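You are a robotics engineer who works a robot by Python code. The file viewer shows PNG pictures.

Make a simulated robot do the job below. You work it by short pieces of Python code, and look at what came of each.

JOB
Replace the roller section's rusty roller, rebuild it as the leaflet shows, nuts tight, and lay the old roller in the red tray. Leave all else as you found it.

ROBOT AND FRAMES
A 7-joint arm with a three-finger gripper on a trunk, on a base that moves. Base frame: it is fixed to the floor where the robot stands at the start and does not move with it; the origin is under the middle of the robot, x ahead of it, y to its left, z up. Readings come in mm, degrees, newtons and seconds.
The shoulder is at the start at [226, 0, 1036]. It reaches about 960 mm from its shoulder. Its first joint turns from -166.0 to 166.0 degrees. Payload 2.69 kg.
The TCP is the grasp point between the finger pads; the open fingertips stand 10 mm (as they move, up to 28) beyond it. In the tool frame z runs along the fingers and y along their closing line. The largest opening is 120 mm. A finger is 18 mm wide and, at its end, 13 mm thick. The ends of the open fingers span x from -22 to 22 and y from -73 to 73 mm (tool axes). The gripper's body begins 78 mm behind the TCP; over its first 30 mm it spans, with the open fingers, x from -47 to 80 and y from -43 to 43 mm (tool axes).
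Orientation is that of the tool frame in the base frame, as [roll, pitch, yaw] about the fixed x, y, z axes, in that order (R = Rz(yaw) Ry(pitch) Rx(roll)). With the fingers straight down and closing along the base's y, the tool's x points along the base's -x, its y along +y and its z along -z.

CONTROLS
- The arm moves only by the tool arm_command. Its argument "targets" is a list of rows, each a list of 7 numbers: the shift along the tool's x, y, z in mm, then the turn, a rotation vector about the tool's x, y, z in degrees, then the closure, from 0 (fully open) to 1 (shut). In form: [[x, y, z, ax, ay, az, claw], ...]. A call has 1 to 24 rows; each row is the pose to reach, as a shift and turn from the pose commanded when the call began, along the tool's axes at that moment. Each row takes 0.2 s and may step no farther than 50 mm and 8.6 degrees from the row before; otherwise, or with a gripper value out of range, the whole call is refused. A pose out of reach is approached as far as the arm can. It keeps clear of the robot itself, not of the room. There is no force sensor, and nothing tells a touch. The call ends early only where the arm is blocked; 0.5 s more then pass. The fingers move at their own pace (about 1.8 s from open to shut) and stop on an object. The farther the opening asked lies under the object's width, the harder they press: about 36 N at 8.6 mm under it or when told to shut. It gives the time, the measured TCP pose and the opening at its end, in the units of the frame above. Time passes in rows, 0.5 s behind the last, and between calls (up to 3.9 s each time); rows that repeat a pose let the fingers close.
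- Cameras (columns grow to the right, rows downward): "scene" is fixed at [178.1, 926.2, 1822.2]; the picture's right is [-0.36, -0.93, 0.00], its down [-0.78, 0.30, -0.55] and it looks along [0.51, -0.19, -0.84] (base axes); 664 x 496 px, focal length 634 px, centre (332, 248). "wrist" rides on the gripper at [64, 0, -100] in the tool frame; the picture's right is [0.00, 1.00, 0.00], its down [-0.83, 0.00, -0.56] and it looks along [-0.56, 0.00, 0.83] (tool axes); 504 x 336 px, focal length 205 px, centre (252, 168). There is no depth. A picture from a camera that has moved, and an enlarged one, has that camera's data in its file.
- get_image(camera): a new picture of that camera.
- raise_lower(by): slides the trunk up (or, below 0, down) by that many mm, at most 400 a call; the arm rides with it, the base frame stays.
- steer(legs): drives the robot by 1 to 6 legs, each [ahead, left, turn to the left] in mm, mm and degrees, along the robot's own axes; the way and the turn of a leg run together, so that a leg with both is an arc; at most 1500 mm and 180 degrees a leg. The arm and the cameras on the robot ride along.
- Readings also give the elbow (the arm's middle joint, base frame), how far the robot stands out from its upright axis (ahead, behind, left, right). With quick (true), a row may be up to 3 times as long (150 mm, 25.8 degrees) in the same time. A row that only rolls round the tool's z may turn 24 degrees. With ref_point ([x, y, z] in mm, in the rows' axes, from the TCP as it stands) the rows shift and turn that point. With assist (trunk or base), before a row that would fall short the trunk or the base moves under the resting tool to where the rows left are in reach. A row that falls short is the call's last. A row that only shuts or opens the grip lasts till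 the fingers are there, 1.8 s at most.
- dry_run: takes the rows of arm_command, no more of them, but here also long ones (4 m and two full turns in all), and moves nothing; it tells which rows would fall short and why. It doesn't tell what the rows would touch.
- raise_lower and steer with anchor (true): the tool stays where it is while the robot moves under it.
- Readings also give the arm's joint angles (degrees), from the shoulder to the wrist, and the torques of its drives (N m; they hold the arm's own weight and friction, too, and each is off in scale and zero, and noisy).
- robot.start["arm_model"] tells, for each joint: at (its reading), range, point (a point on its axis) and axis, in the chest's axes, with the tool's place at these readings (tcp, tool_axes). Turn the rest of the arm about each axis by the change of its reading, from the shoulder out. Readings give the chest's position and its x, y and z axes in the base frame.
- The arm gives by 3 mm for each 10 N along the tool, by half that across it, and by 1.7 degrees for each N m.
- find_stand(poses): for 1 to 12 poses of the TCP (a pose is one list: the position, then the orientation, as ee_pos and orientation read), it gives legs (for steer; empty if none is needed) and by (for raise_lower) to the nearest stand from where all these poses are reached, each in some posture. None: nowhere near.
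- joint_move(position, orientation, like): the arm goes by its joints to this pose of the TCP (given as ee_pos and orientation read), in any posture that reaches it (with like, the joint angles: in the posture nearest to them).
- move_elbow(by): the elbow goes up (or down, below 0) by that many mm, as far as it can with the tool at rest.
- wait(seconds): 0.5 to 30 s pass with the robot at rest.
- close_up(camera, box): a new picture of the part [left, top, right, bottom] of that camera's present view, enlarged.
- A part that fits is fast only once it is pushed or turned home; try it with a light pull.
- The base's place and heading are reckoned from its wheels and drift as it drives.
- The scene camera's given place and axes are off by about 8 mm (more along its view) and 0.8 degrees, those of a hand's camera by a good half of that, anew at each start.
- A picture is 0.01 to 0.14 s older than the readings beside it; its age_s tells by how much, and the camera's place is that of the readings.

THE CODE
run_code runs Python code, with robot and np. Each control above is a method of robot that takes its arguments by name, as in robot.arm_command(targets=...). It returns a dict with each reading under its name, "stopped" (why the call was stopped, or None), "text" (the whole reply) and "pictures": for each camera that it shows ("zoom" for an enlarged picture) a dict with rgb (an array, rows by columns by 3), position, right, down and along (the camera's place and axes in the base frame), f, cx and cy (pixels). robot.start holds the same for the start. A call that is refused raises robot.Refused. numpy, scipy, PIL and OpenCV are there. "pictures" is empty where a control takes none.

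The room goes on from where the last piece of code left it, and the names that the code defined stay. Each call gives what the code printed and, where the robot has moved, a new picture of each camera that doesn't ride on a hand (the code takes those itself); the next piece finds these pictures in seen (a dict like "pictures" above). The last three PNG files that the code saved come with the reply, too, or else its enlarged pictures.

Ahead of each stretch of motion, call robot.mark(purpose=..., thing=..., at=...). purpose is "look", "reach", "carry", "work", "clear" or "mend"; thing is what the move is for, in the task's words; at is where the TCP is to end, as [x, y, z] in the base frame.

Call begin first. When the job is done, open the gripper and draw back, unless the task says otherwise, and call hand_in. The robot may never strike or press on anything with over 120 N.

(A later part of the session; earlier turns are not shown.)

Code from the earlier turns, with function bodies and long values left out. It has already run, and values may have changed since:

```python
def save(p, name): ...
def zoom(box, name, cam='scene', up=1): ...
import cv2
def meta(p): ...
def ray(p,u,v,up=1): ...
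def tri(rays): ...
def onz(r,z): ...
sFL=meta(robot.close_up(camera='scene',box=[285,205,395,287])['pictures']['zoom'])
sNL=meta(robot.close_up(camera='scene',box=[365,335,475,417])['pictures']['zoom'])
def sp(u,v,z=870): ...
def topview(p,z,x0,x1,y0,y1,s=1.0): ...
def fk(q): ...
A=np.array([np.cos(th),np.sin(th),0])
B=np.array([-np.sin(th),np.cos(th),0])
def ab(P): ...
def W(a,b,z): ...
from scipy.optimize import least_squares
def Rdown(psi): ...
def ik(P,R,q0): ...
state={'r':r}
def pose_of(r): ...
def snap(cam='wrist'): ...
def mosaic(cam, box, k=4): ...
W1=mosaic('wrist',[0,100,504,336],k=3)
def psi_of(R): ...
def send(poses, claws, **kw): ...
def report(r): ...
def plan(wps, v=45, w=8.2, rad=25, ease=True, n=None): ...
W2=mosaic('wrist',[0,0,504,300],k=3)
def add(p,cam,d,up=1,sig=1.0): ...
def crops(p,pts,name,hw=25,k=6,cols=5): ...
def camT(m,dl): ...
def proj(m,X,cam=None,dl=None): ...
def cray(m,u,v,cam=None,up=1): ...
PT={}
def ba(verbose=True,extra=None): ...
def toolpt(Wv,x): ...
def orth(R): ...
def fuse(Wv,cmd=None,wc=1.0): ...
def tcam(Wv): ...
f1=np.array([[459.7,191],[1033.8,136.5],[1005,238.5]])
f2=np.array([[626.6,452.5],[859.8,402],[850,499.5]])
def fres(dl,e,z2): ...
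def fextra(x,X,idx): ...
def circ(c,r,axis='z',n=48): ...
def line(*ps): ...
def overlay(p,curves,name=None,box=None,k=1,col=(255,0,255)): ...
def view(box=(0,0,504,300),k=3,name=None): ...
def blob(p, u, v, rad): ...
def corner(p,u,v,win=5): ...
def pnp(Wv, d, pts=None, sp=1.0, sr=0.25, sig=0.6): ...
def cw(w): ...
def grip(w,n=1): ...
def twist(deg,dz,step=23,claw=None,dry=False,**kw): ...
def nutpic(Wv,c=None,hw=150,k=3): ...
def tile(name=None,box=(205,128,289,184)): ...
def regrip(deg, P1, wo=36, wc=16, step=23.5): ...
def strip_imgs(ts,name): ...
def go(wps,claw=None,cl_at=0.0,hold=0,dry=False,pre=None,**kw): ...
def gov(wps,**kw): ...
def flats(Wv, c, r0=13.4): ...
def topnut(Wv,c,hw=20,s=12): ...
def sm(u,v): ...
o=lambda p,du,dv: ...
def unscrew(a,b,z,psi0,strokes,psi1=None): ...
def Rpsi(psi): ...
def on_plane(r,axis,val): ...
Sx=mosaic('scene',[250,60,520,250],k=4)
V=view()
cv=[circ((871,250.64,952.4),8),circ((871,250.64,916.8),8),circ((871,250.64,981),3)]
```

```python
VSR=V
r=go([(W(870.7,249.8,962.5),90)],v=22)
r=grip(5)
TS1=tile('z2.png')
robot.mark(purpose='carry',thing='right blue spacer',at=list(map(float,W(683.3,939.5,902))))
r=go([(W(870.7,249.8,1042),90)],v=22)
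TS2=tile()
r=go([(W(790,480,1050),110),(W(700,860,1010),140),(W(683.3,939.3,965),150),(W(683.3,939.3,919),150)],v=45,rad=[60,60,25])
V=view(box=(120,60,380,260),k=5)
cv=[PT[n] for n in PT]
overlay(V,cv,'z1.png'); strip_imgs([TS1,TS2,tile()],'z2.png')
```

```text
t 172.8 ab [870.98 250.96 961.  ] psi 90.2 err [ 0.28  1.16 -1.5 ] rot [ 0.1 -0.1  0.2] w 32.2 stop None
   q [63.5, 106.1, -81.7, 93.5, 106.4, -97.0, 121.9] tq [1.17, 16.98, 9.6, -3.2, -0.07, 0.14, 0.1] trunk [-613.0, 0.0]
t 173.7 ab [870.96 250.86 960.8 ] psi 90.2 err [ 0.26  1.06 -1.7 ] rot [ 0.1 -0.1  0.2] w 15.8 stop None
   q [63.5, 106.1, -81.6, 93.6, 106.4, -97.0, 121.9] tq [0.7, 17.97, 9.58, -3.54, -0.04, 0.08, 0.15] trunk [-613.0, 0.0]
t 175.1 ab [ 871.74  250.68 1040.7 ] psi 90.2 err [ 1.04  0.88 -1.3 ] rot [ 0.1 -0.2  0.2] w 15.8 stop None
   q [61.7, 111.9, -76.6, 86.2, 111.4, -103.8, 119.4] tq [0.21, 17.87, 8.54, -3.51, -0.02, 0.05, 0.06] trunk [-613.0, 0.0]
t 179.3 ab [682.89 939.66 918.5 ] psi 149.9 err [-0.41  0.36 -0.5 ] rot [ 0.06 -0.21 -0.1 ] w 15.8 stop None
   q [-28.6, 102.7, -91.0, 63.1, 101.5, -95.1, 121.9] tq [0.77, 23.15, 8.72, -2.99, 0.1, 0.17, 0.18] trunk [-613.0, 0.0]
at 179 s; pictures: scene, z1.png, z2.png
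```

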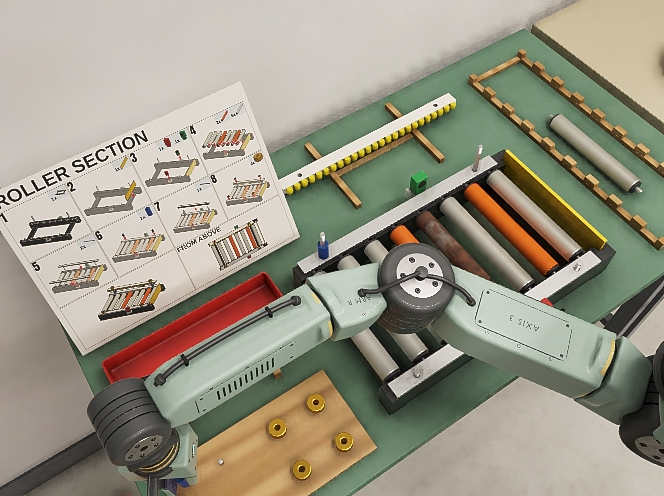

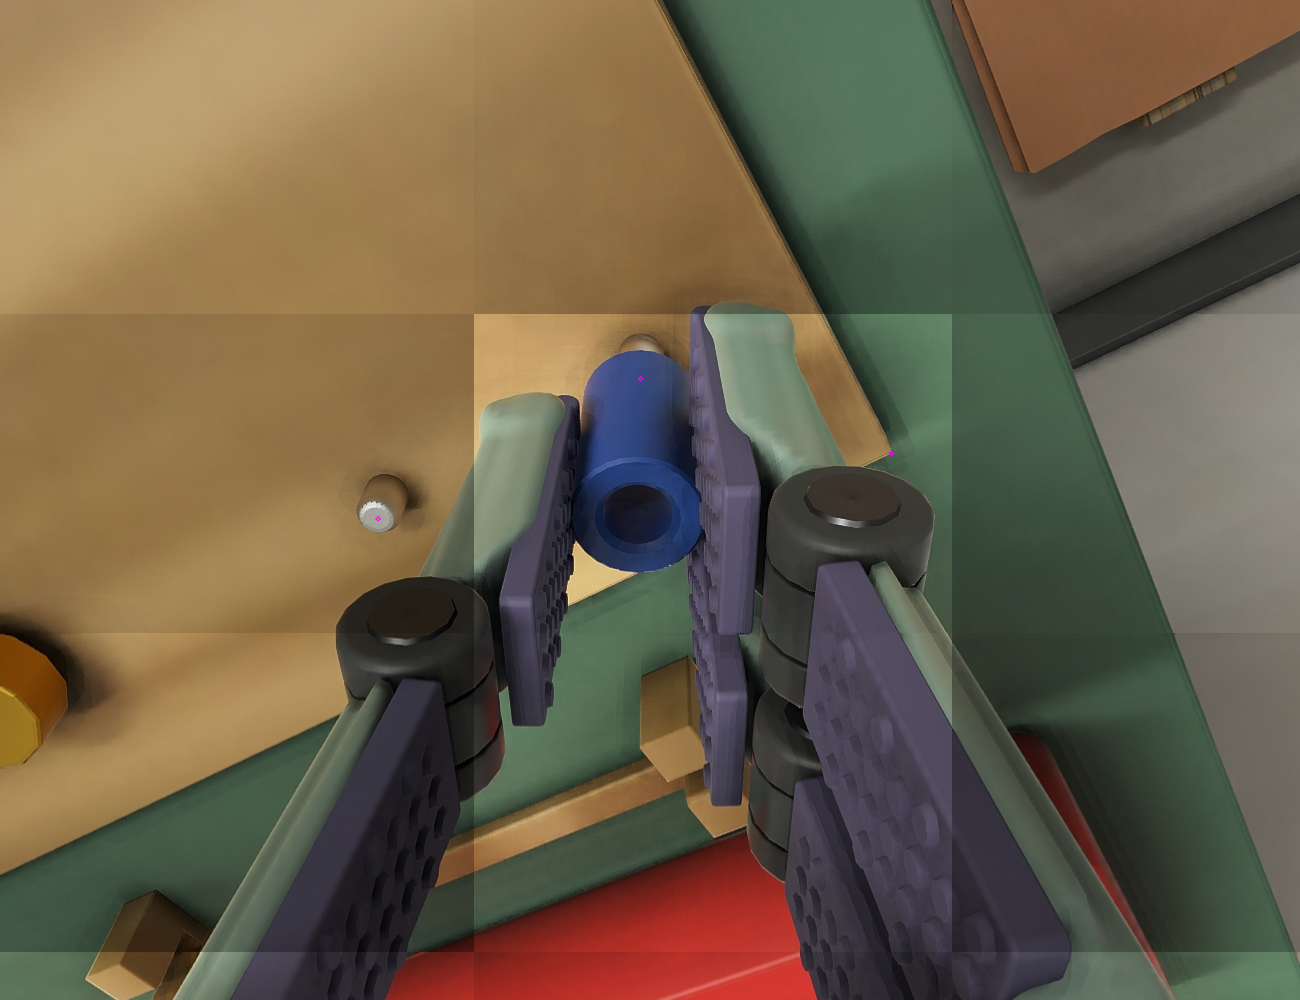

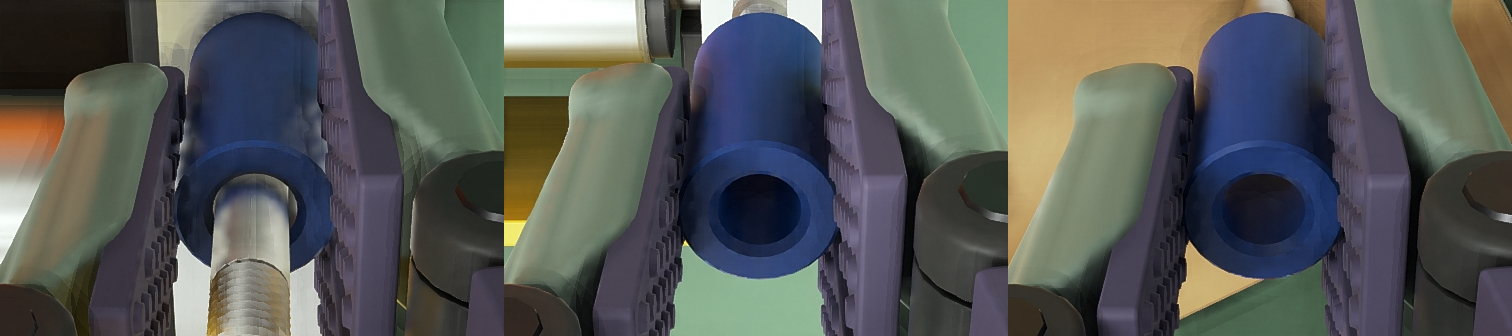

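```python
def tcirc(x,y,z,r,n=48):
    t=np.linspace(0,2*np.pi,n+1); return np.column_stack([x+r*np.cos(t),y+r*np.sin(t),np.full_like(t,z)])
def ext(p,c):
    uv=proj(p,c); return np.array([uv[:,0].min(),uv[:,0].max(),uv[:,1].min(),uv[:,1].max()])
d={'pin1':(376.5,519.3),'bFL':corner(V,891,453,5)}
crops(V,d,'z2.png',hw=25)
P,R=pnp(V,d); print('pin2 in tool',R.T@(PT['pin2']-P))
tc=tcam(V)
for zt in (8,9,10,11):
    o,dd=cray(tc,638,514); X=o+dd*(zt-o[2])/dd[2]
    print(X,ext(tc,tcirc(X[0],X[1],zt+.5,8)),ext(tc,tcirc(X[0],X[1],zt+35.2,8)))
overlay(V,[circ(ab(PT['pin1'])*[1,1,0]+[0,0,856.3],4),circ(ab(PT['pin2'])*[1,1,0]+[0,0,856.3],4),circ(ab(PT['pin1']),3)],'z1.png',box=[320,280,760,600],k=3)
```

```text
seen tool at [683.25 940.5  918.43] minus cmd [-0.05  1.2  -0.57] rot [ 0.07 -0.12  0.1 ] res {'pin1': 0.1, 'bFL': 0.1}
pin2 in tool [-0.2   0.15 52.97]
[2.06 0.69 8.  ] [575.23 700.87 456.82 563.36] [589.77 692.64 344.91 438.74]
[1.43 0.67 9.  ] [575.79 700.3  457.35 562.93] [590.13 692.24 346.19 439.28]
[ 0.8   0.65 10.  ] [576.35 699.75 457.88 562.5 ] [590.48 691.84 347.46 439.81]
[ 0.17  0.63 11.  ] [576.89 699.2  458.39 562.09] [590.82 691.45 348.7  440.33]
at 179 s; pictures: z2.png, z1.png
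```

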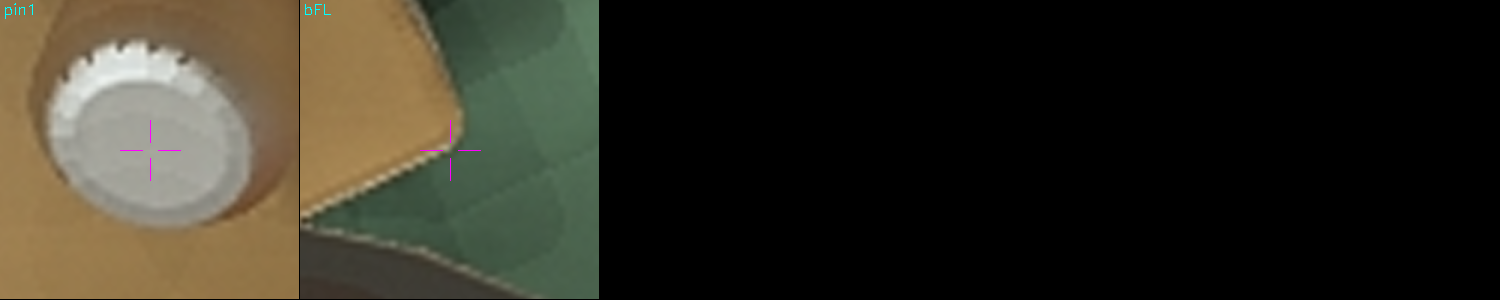

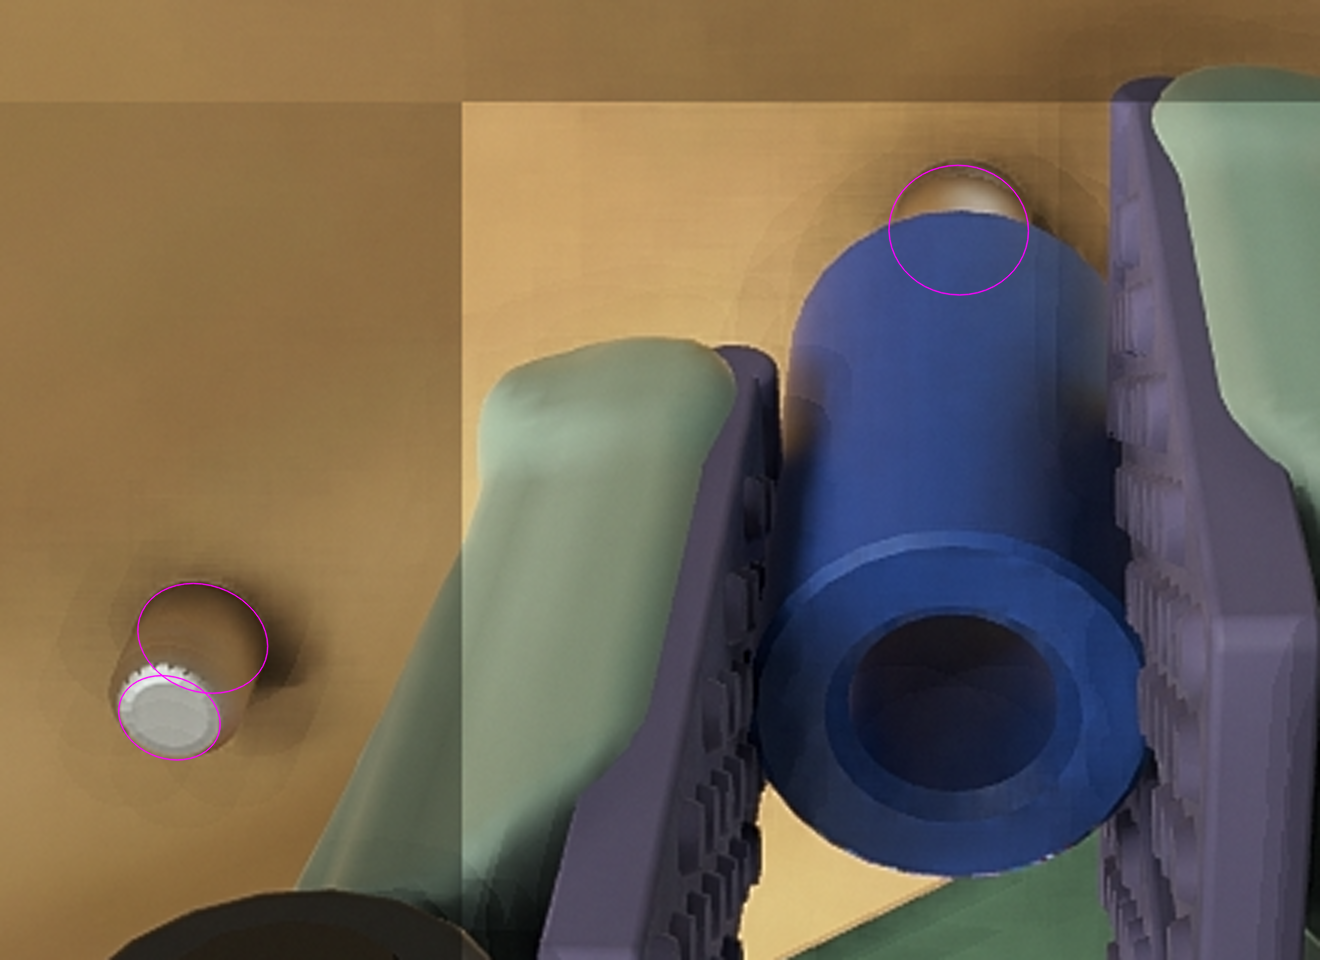

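```python
Pc=state['cmdP']+state['cmdR']@np.array([-0.35,-0.5,0]); pa_=ab(Pc)
r=go([(W(pa_[0],pa_[1],912),150),(W(pa_[0],pa_[1],901.8),150)],v=7,rad=3)
TS3=tile()
SP_PARK={'R':(state['cmdP'].copy(),150)}
robot.mark(purpose='reach',thing='left blue spacer',at=list(map(float,W(870.5,579.7,962.5))))
r=go([(W(pa_[0],pa_[1],975),150),(W(780,740,1045),135),(W(870.5,579.7,1045),120),(W(870.5,579.7,1018),120)],v=45,rad=[30,70,18],pre=cw(32))
V=view(box=(120,60,380,260),k=4)
cv=[circ((870.86,580.5,952.4),8.3),circ((870.86,580.5,916.8),8.3),circ((870.86,580.5,981),3)]
overlay(V,cv+[PT[n] for n in PT],'z1.png'); save(TS3,'z2.png')
```

```text
t 180.3 ab [681.77 939.71 902.4 ] psi 149.9 err [-1.58  1.01  0.6 ] rot [ 0.06 -0.21 -0.1 ] w 15.8 stop None
   q [-28.0, 101.2, -91.3, 64.4, 100.4, -93.9, 122.5] tq [0.35, 22.82, 7.82, -2.92, 0.11, -0.29, 0.13] trunk [-613.0, 0.0]
t 184.0 ab [ 871.19  579.86 1017.4 ] psi 120.2 err [ 0.69  0.16 -0.6 ] rot [ 0.28 -0.36  0.2 ] w 32.5 stop None
   q [23.5, 109.7, -78.8, 84.1, 108.6, -102.4, 124.1] tq [-0.32, 19.1, 8.78, -3.9, -0.09, 0.09, 0.19] trunk [-613.0, 0.0]
at 184 s; pictures: scene, z1.png, z2.png
```

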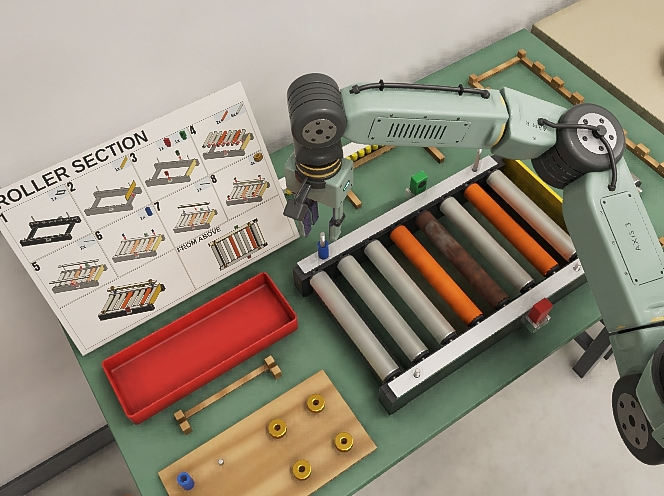

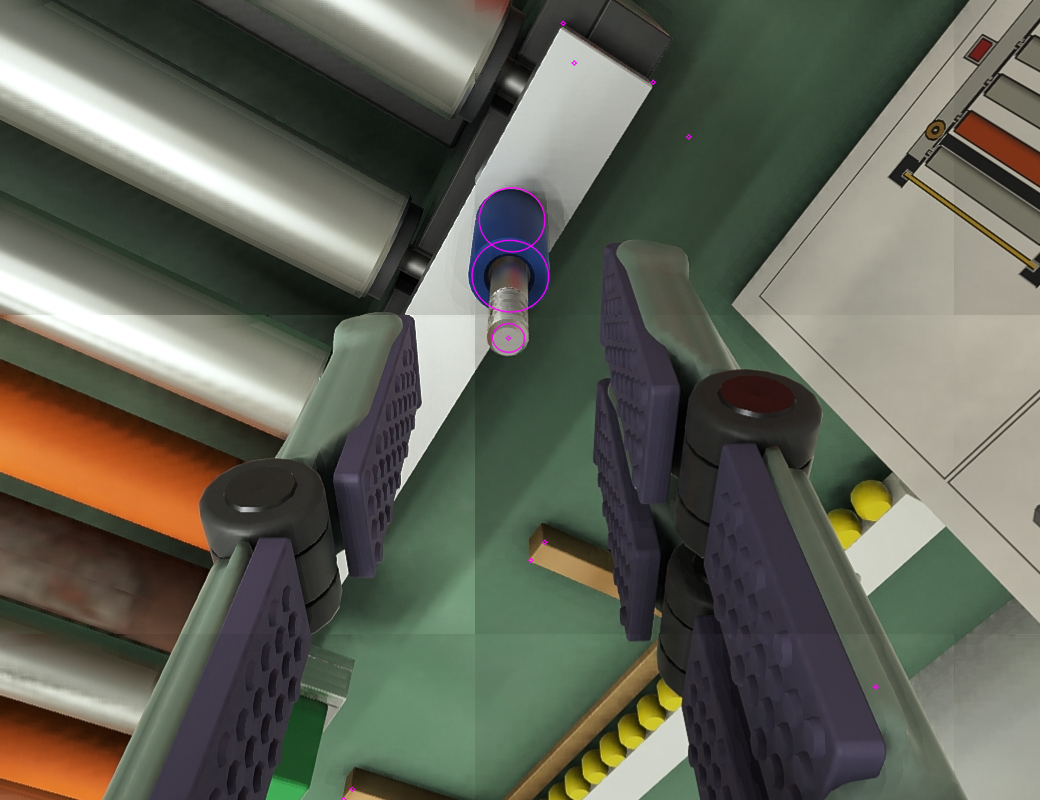

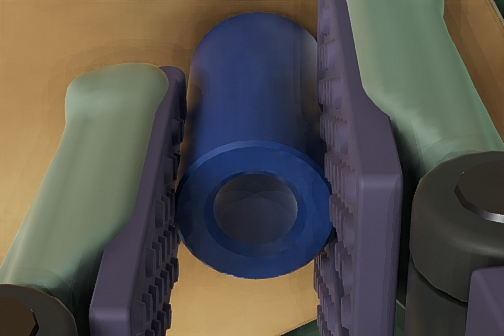

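```python
d={'sFL':(508.5,338.5),'fsLi':corner(V,562,25),'fsLo':corner(V,655,85),'H1nr':corner(V,531,562,4)}
P,R=pnp(V,d); off=ab(PT['sFL']-P); print(off)
SL=(870.5+off[0],579.7+off[1])
r=go([(W(*SL,962.5),120)],v=22)
r=grip(5)
TS4=tile()
robot.mark(purpose='carry',thing='left blue spacer',at=list(map(float,W(683.3,884.2,902))))
r=go([(W(*SL,1042),120)],v=22)
r=go([(W(740,800,1030),140),(W(683.3,884.1,965),150),(W(683.3,884.1,919),150)],v=45,rad=[60,25])
V=view(box=(120,60,380,260),k=5)
overlay(V,[PT[n] for n in PT]+[circ(ab(PT['pin1'])*[1,1,0]+[0,0,856.3],4)],'z1.png'); strip_imgs([TS4,TS3,tile()],'z2.png')
```

```text
seen tool at [ 870.72  580.74 1018.24] minus cmd [0.22 1.04 0.24] rot [ 0.31 -0.26  0.36] res {'sFL': 0.7, 'fsLi': 2.0, 'fsLo': 1.9, 'H1nr': 0.5}
[  0.14  -0.25 -37.27]
t 185.1 ab [870.85 580.14 960.8 ] psi 120.2 err [ 0.2   0.69 -1.7 ] rot [ 0.19 -0.41  0.2 ] w 32.5 stop None
   q [24.8, 105.8, -82.1, 89.0, 105.5, -97.9, 125.9] tq [0.85, 18.94, 10.1, -3.07, -0.07, 0.14, 0.13] trunk [-613.0, 0.0]
t 186.1 ab [870.85 580.14 961.  ] psi 120.2 err [ 0.2   0.69 -1.5 ] rot [ 0.19 -0.41  0.2 ] w 16.3 stop None
   q [24.9, 105.8, -82.1, 89.0, 105.5, -97.9, 125.9] tq [0.32, 18.92, 9.84, -2.71, -0.02, 0.04, 0.07] trunk [-613.0, 0.0]
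t 187.5 ab [ 870.26  580.27 1042.4 ] psi 120.2 err [-0.38  0.82  0.4 ] rot [ 0.19 -0.41  0.2 ] w 16.3 stop None
   q [22.9, 112.3, -78.2, 81.5, 110.6, -104.1, 123.0] tq [-0.01, 18.65, 8.7, -3.83, -0.07, 0.07, 0.11] trunk [-613.0, 0.0]
t 190.0 ab [682.79 883.71 919.  ] psi 149.9 err [-0.51 -0.39  0.  ] rot [-0.01  0.06 -0.1 ] w 16.3 stop None
   q [-18.0, 103.8, -89.3, 78.1, 103.5, -93.7, 126.3] tq [0.87, 20.28, 8.94, -2.93, -0.03, 0.15, 0.02] trunk [-613.0, 0.0]
at 190 s; pictures: scene, z1.png, z2.png
```

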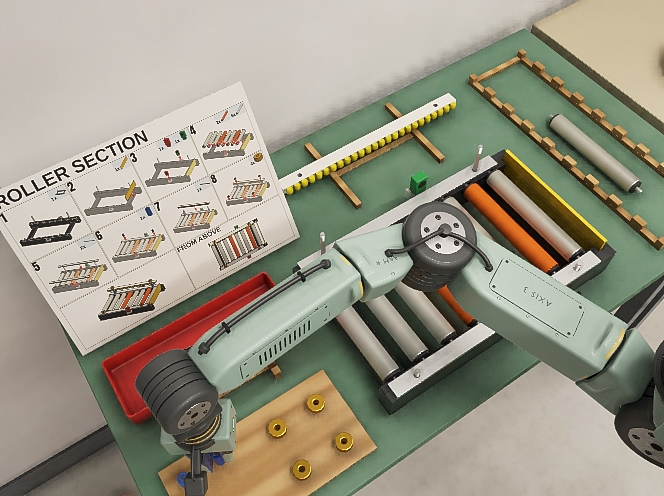

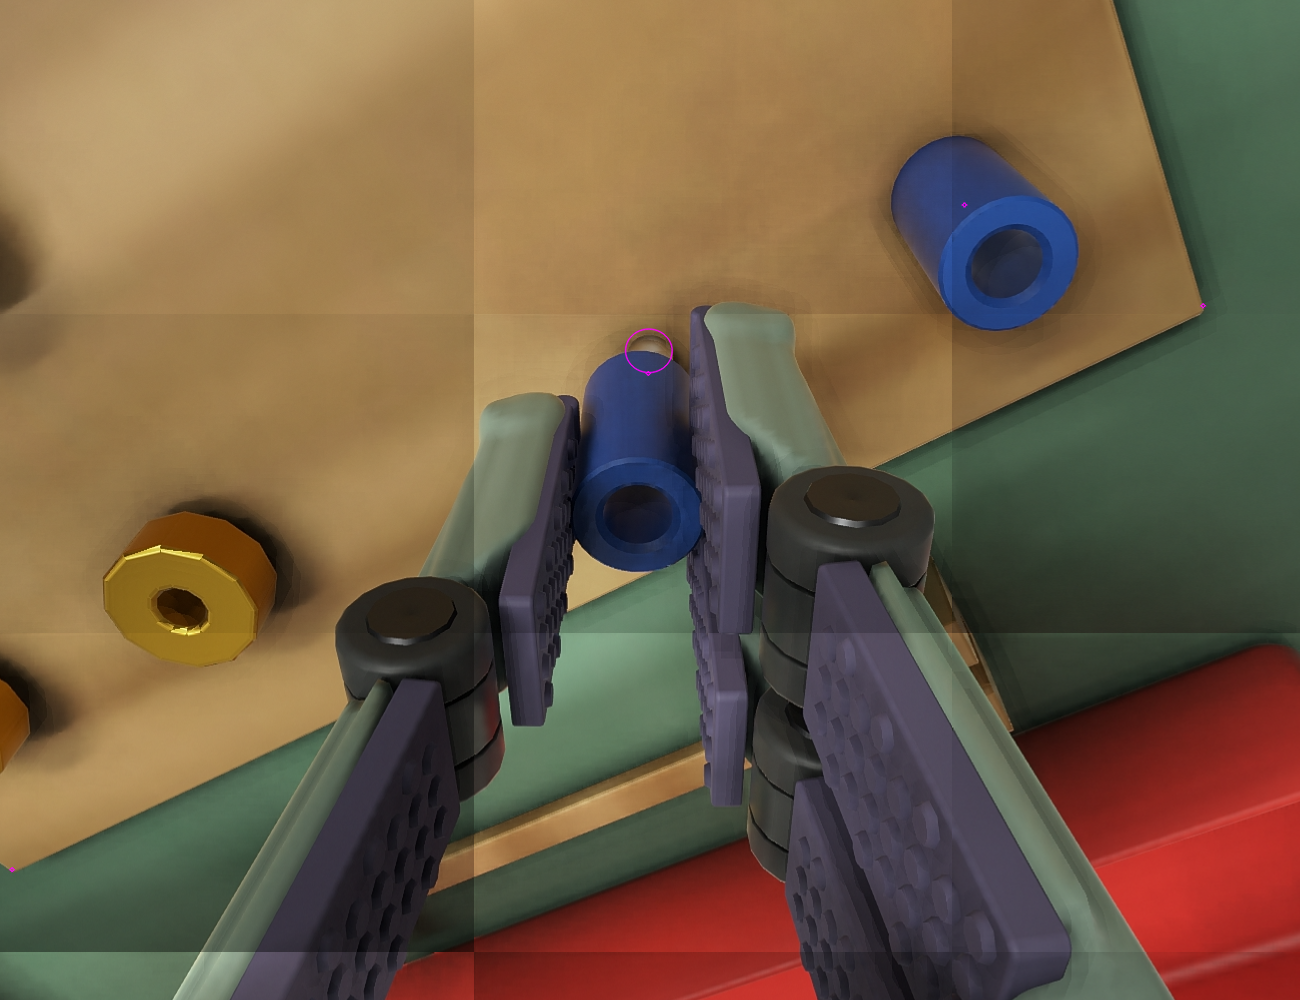

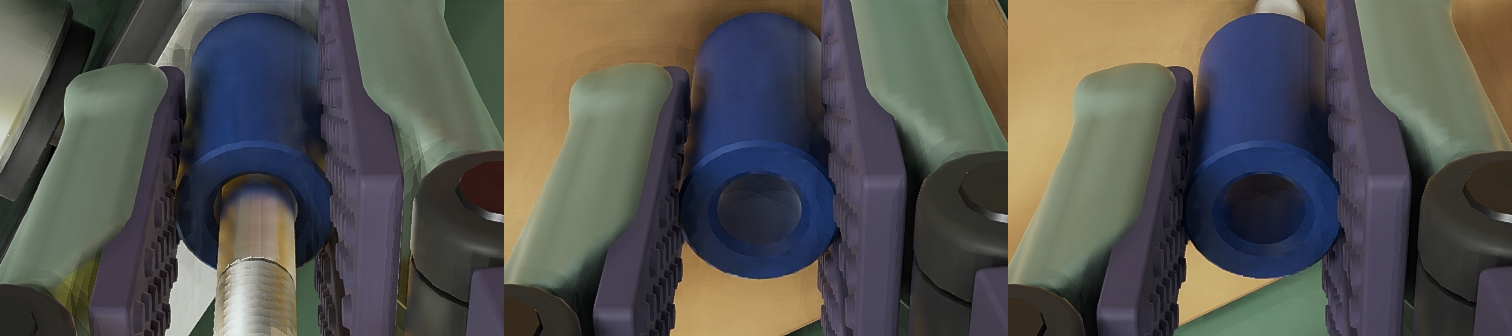

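```python
Pc=state['cmdP']+state['cmdR']@np.array([-0.4,1.15,0]); pa_=ab(Pc)
r=go([(W(pa_[0],pa_[1],913),150),(W(pa_[0],pa_[1],901.8),150)],v=7,rad=2)
SP_PARK['L']=(state['cmdP'].copy(),150)
robot.mark(purpose='reach',thing='far hold-down strip',at=list(map(float,W(870.6,414.4,940))))
r=go([(W(pa_[0],pa_[1],975),150),(W(760,620,1035),120),(W(870.6,414.4,1030),92),(W(870.6,414.4,965),89.8)],v=45,rad=[30,70,30],pre=cw(32))
V=view()
overlay(V,[PT[n] for n in PT]+[line((848,415.5,916.8),(883,415.5,916.8))],'z1.png')
for Wv,f,w in ((W1,f1,120),(W2,f2,53.8)):
    s=least_squares(lambda x:(proj(tcam(Wv),np.array([[x[0],-w/2+x[1],x[2]],[13+x[0],w/2+x[1],x[2]],[-13+x[0],w/2+x[1],x[2]]]))-f).ravel(),[0,0,20]); print(s.x,s.fun)
```

```text
t 191.1 ab [683.61 884.65 902.  ] psi 150.0 err [-0.61 -0.24  0.2 ] rot [-0.01  0.06 -0.  ] w 16.3 stop None
   q [-18.0, 102.3, -90.0, 78.5, 102.2, -92.6, 126.4] tq [0.66, 20.75, 9.2, -2.54, -0.04, 0.14, 0.08] trunk [-613.0, 0.0]
t 195.4 ab [871.6  414.73 964.3 ] psi 89.7 err [ 1.    0.33 -0.7 ] rot [ 0.3 -0.  -0.1] w 32.5 stop None
   q [46.9, 105.0, -79.2, 96.8, 106.3, -98.6, 142.5] tq [-0.02, 17.65, 8.86, -3.26, 0.0, 0.07, 0.14] trunk [-613.0, 0.0]
[ 0.59 -0.07  9.35] [ 0.05  0.84 -0.13 -0.64  0.1  -0.18]
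[ 1.05 -0.07 25.21] [-0.08  0.95 -0.03 -0.25  0.11 -0.72]
at 195 s; pictures: scene, z1.png
```

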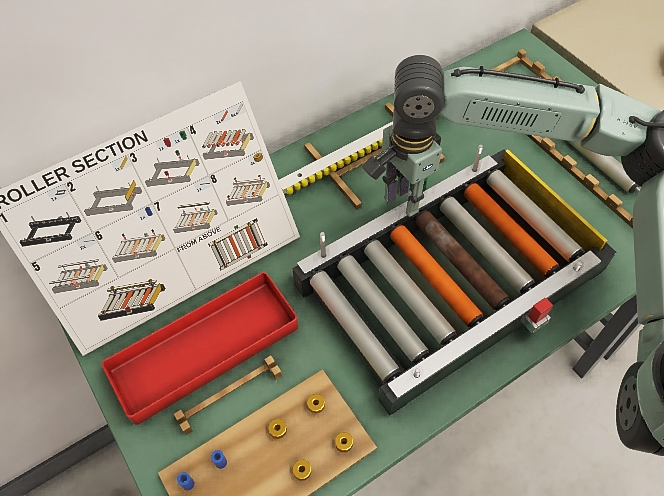

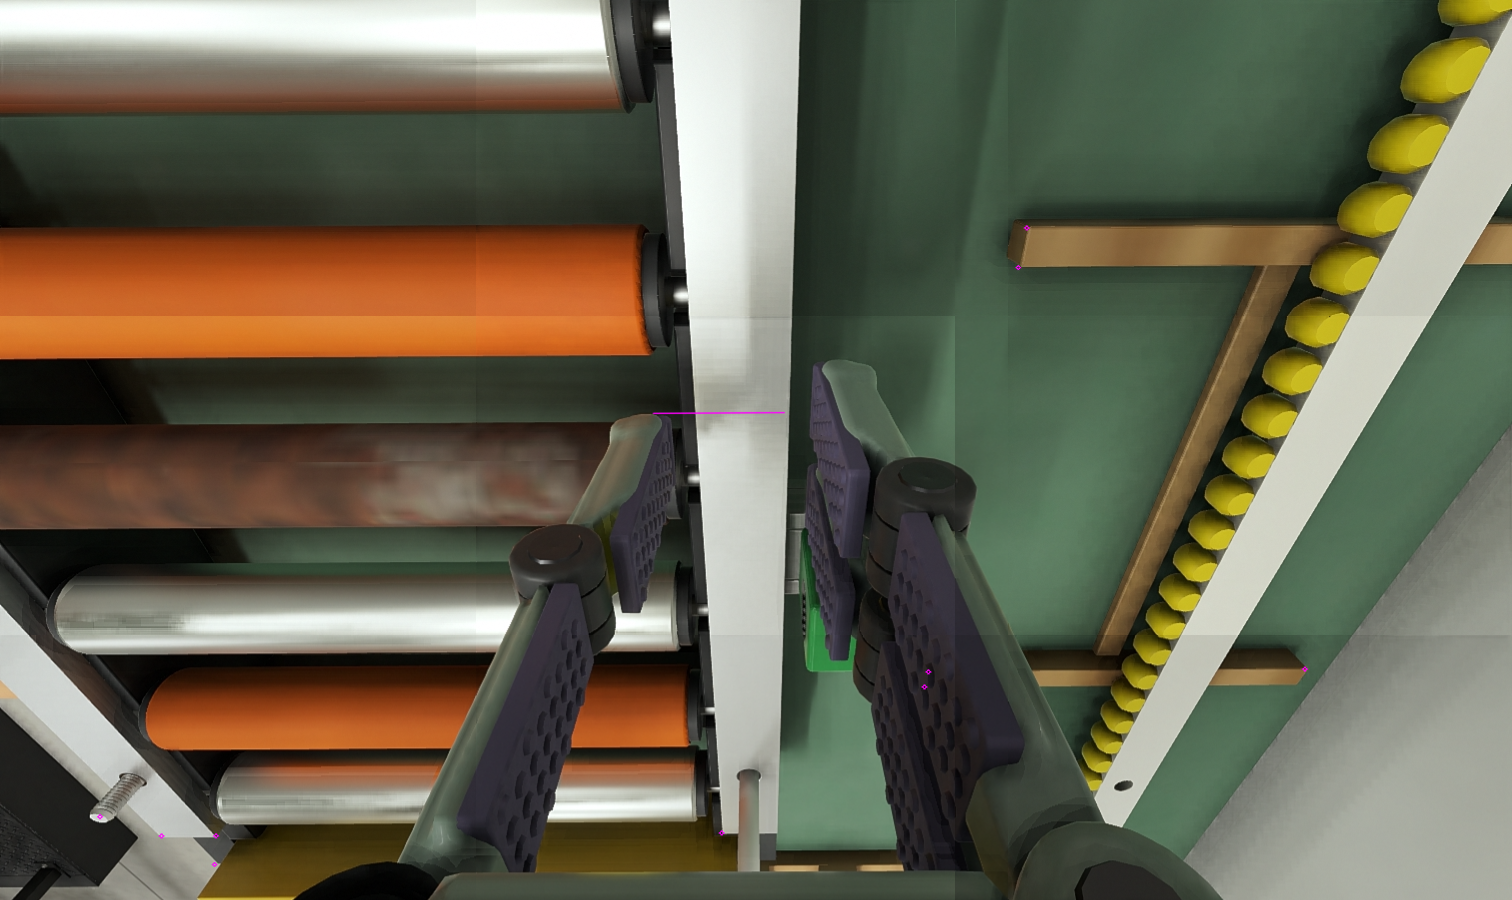

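```python
VFS=V
d={n:corner(V,*(proj(V,PT[n])),win=4) for n in ['H1nl','H1nr','H2fl','fsRi','nsRo','nsRi']}
d['sNR']=(99,818.5)
crops(V,d,'z1.png',hw=15,k=8,cols=4)
P,R=pnp(V,d)
def edge_pts(Wv,p0,p1,n=30,hw=6,sign=1):
    # strongest step across the picture of the line p0-p1; returns pixels
    g=cv2.GaussianBlur(Wv['rgb'].astype(np.float32).mean(2),(0,0),0.8); out=[]
    U=proj(Wv,np.linspace(p0,p1,n)); t=U[-1]-U[0]; t/=np.linalg.norm(t); nn=np.array([-t[1],t[0]])
    s=np.arange(-hw,hw+.01,.1)
    for u in U:
        q=(u+s[:,None]*nn-0.5).astype(np.float32)
        if q.min()<1 or q[:,0].max()>g.shape[1]-2 or q[:,1].max()>g.shape[0]-2: continue
        v=cv2.remap(g,q[None,:,0],q[None,:,1],cv2.INTER_CUBIC)[0]; dv=np.abs(v[10:]-v[:-10]); i=np.argmax(dv)
        if dv[i]>6: out.append(u+s[i+5]*nn)
    return np.array(out)
def edge_line(Wv,p0,p1,z,**kw):
    U=edge_pts(Wv,p0,p1,**kw); X=np.array([ab(onz(cray(Wv,*u),z)) for u in U])
    k=np.ones(len(X),bool)
    for _ in range(4):
        c=np.polyfit(X[k,1],X[k,0],1); e=np.abs(np.polyval(c,X[:,1])-X[:,0]); k=e<max(0.15,2*np.median(e))
    return c,k.sum()
for a_e in (858.6,883):
    c,n=edge_line(V,W(a_e,500,916.8),W(a_e,215,916.8),916.8); print(np.polyval(c,[580,415,250]),n)
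print('strip bottom',on_plane(cray(sNL,312,619,'scene',1.6),'a',603.8),'top',on_plane(cray(sNL,314,603,'scene',1.6),'a',603.8))
```

```text
seen tool at [871.19 414.36 963.52] minus cmd [ 0.59 -0.04 -1.48] rot [ 0.2  -0.04  0.02] res {'H1nl': 0.2, 'H1nr': 0.3, 'H2fl': 0.3, 'fsRi': 0.2, 'nsRo': 0.2, 'nsRi': 0.5, 'sNR': 0.7}
[858.9  858.8  858.69] 29
[883.72 883.66 883.61] 30
strip bottom [603.8  625.31 909.82] top [603.8  625.57 917.21]
at 195 s; pictures: z1.png
```

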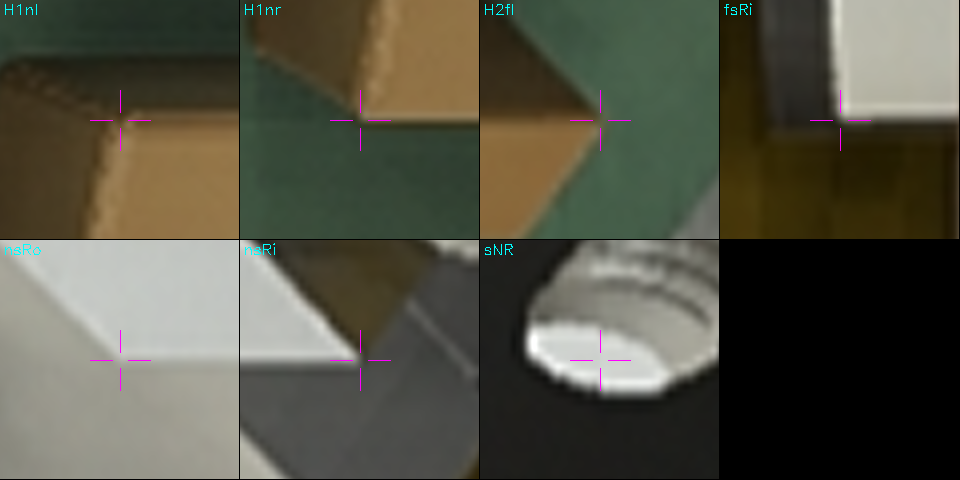

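```python
r=go([(W(870.6,415.2,939.4),89.8)],v=11)
r=grip(12)
VF1=view(box=(150,0,350,300),k=4,name='z1.png')
FS_CMD=(state['cmdP'].copy(),state['psi'])
Sx=mosaic('scene',[380,170,460,235],k=6); overlay(Sx,[],'z2.png',k=2)
```

```text
t 196.7 ab [871.14 415.86 938.8 ] psi 89.8 err [ 0.54  0.66 -0.6 ] rot [ 0.2  0.  -0. ] w 32.5 stop None
   q [47.1, 103.5, -81.5, 98.5, 104.7, -96.2, 143.1] tq [0.39, 16.95, 10.03, -2.96, 0.06, 0.07, 0.1] trunk [-613.0, 0.0]
t 197.4 ab [871.02 415.78 938.8 ] psi 89.8 err [ 0.42  0.58 -0.6 ] rot [ 0.3  0.  -0. ] w 25.3 stop None
   q [47.1, 103.5, -81.5, 98.5, 104.7, -96.2, 143.1] tq [0.59, 17.3, 9.48, -3.39, 0.1, 0.0, 0.01] trunk [-613.0, 0.0]
at 197 s; pictures: scene, z1.png, z2.png
```

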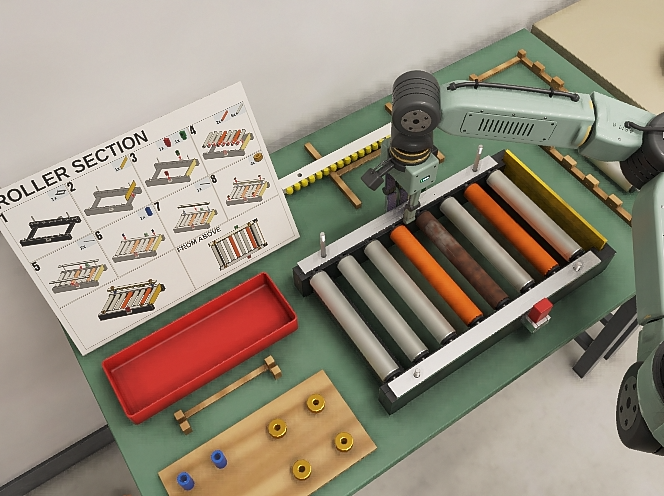

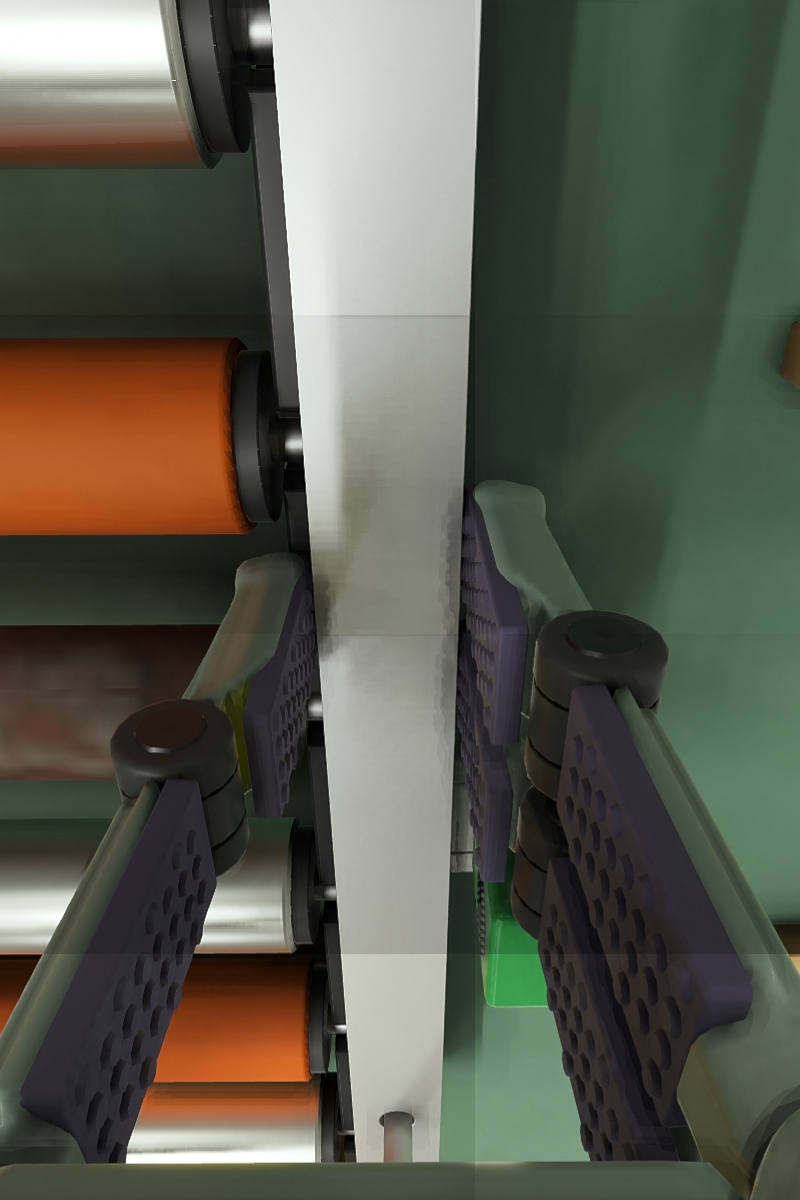

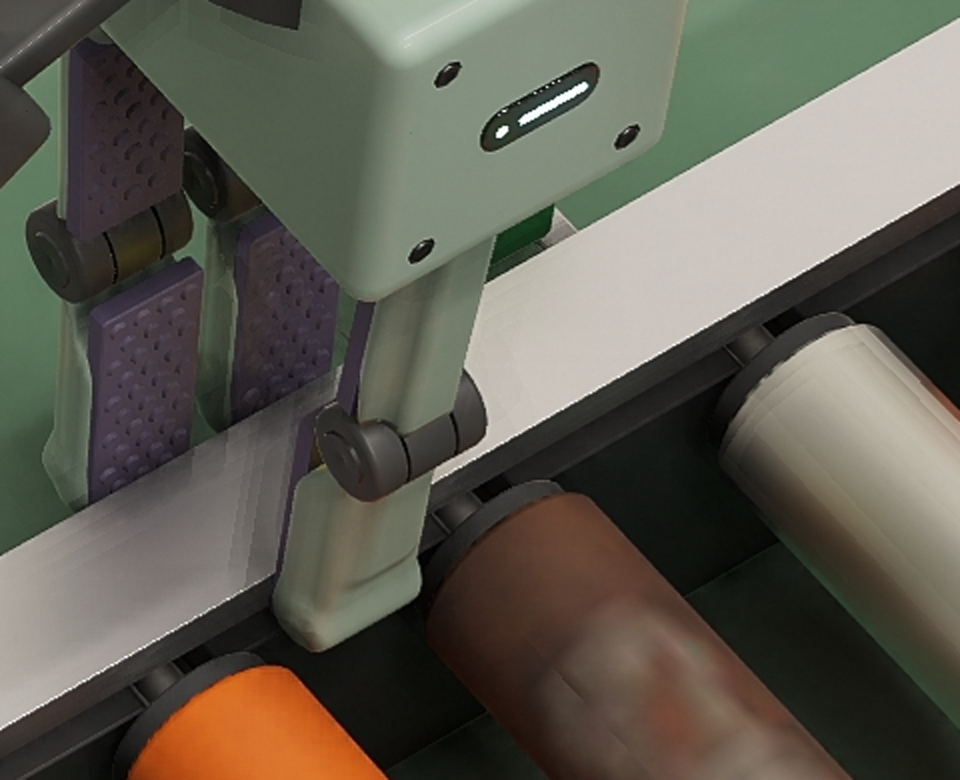

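```python
robot.mark(purpose='carry',thing='far hold-down strip',at=list(map(float,W(1014,340,892))))
r=go([(W(870.5,415.2,1022),89.8)],v=15)
VF2=view(box=(150,0,350,300),k=4,name='z1.png')
SF2=mosaic('scene',[285,100,520,290],k=6); overlay(SF2,[],'z2.png',k=0.75)
```

```text
t 199.2 ab [ 872.45  414.85 1021.5 ] psi 89.8 err [ 1.95 -0.35 -0.5 ] rot [ 0.3  0.  -0. ] w 25.3 stop None
   q [45.6, 109.2, -75.5, 91.9, 110.2, -103.1, 141.1] tq [0.88, 18.41, 9.63, -4.12, 0.01, 0.02, 0.11] trunk [-613.0, 0.0]
at 199 s; pictures: scene, z1.png, z2.png
```

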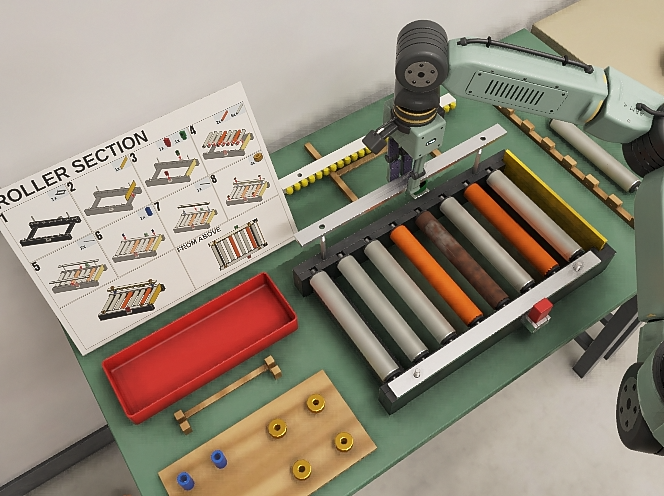

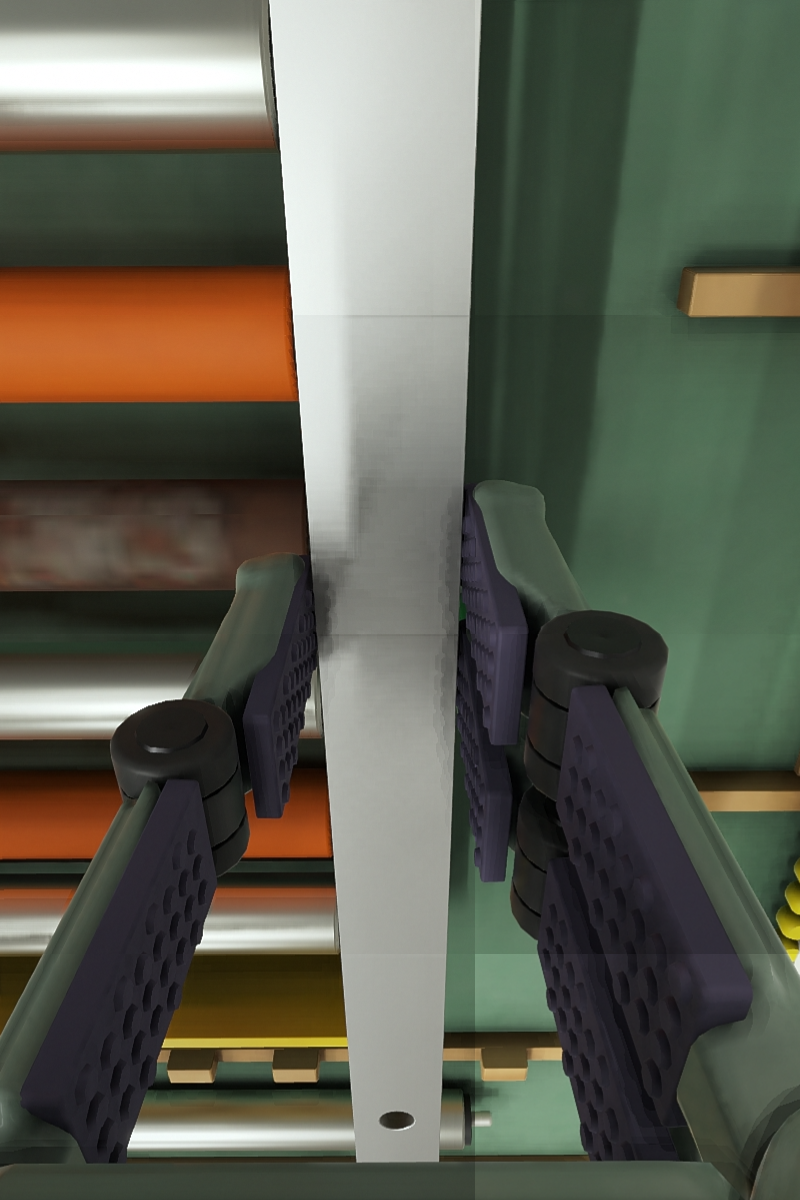

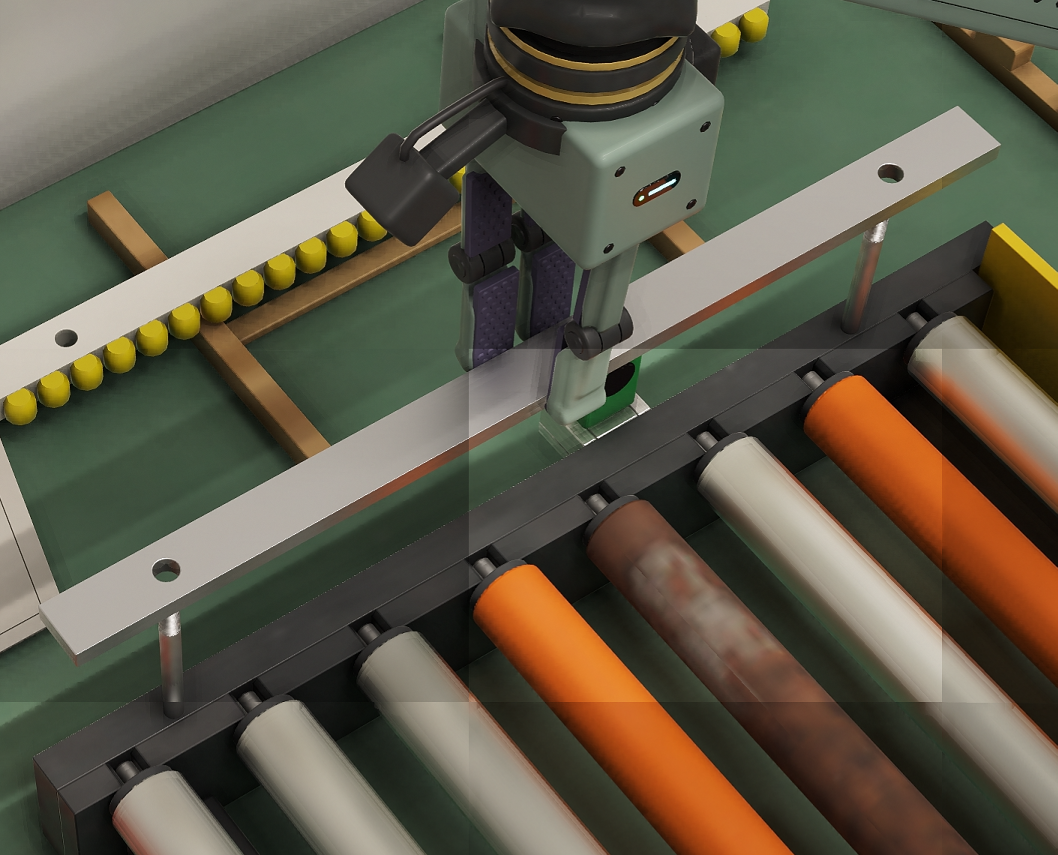

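```python
r=go([(W(945,340,1015),90),(W(1013,340,945),90),(W(1013,340,898),90)],v=34,rad=[50,25])
r=go([(W(1013,340,891.8),90)],v=7)
VFP=view(box=(150,0,350,300),k=4)
FS_PARK=(state['cmdP'].copy(),state['psi'])
robot.mark(purpose='reach',thing='near hold-down strip',at=list(map(float,W(616,414.5,940))))
wp=[(W(1013,340,935),90),(W(940,370,1035),120),(W(660,414.5,1035),250),(W(616,414.5,1000),270),(W(616,414.5,968),270)]
r=go(wp,w=18,v=42,rad=[15,50,40,15],pre=cw(32))
V=view()
overlay(V,[PT[n] for n in PT]+[line((600,415.5,916.8),(640,415.5,916.8))],'z1.png')
```

```text
t 201.4 ab [1014.39  340.11  895.9 ] psi 89.8 err [ 1.39  0.11 -2.1 ] rot [ 0.2 -0.  -0.2] w 25.3 stop None
   q [34.7, 98.6, -87.9, 61.3, 96.5, -96.0, 117.1] tq [0.64, 24.79, 8.76, -2.38, 0.03, 0.15, 0.09] trunk [-613.0, 0.0]
t 201.9 ab [1014.38  340.52  892.5 ] psi 89.8 err [1.38 0.52 0.7 ] rot [ 0.3 -0.  -0.2] w 25.3 stop None
   q [34.7, 98.2, -87.9, 61.4, 96.2, -95.7, 117.1] tq [1.27, 22.27, 7.57, -1.44, -0.12, -0.16, 0.04] trunk [-613.0, 0.0]
t 205.8 ab [616.46 414.72 966.9 ] psi 270.0 err [ 0.46  0.22 -1.1 ] rot [ 0.2 -0.1  0. ] w 31.4 stop None
   q [67.2, 101.1, -58.4, 142.0, 121.9, -99.6, -9.7] tq [0.37, 11.05, 6.07, -5.92, 0.1, 0.04, 0.18] trunk [-613.0, 0.0]
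at 206 s; pictures: scene, z1.png
```

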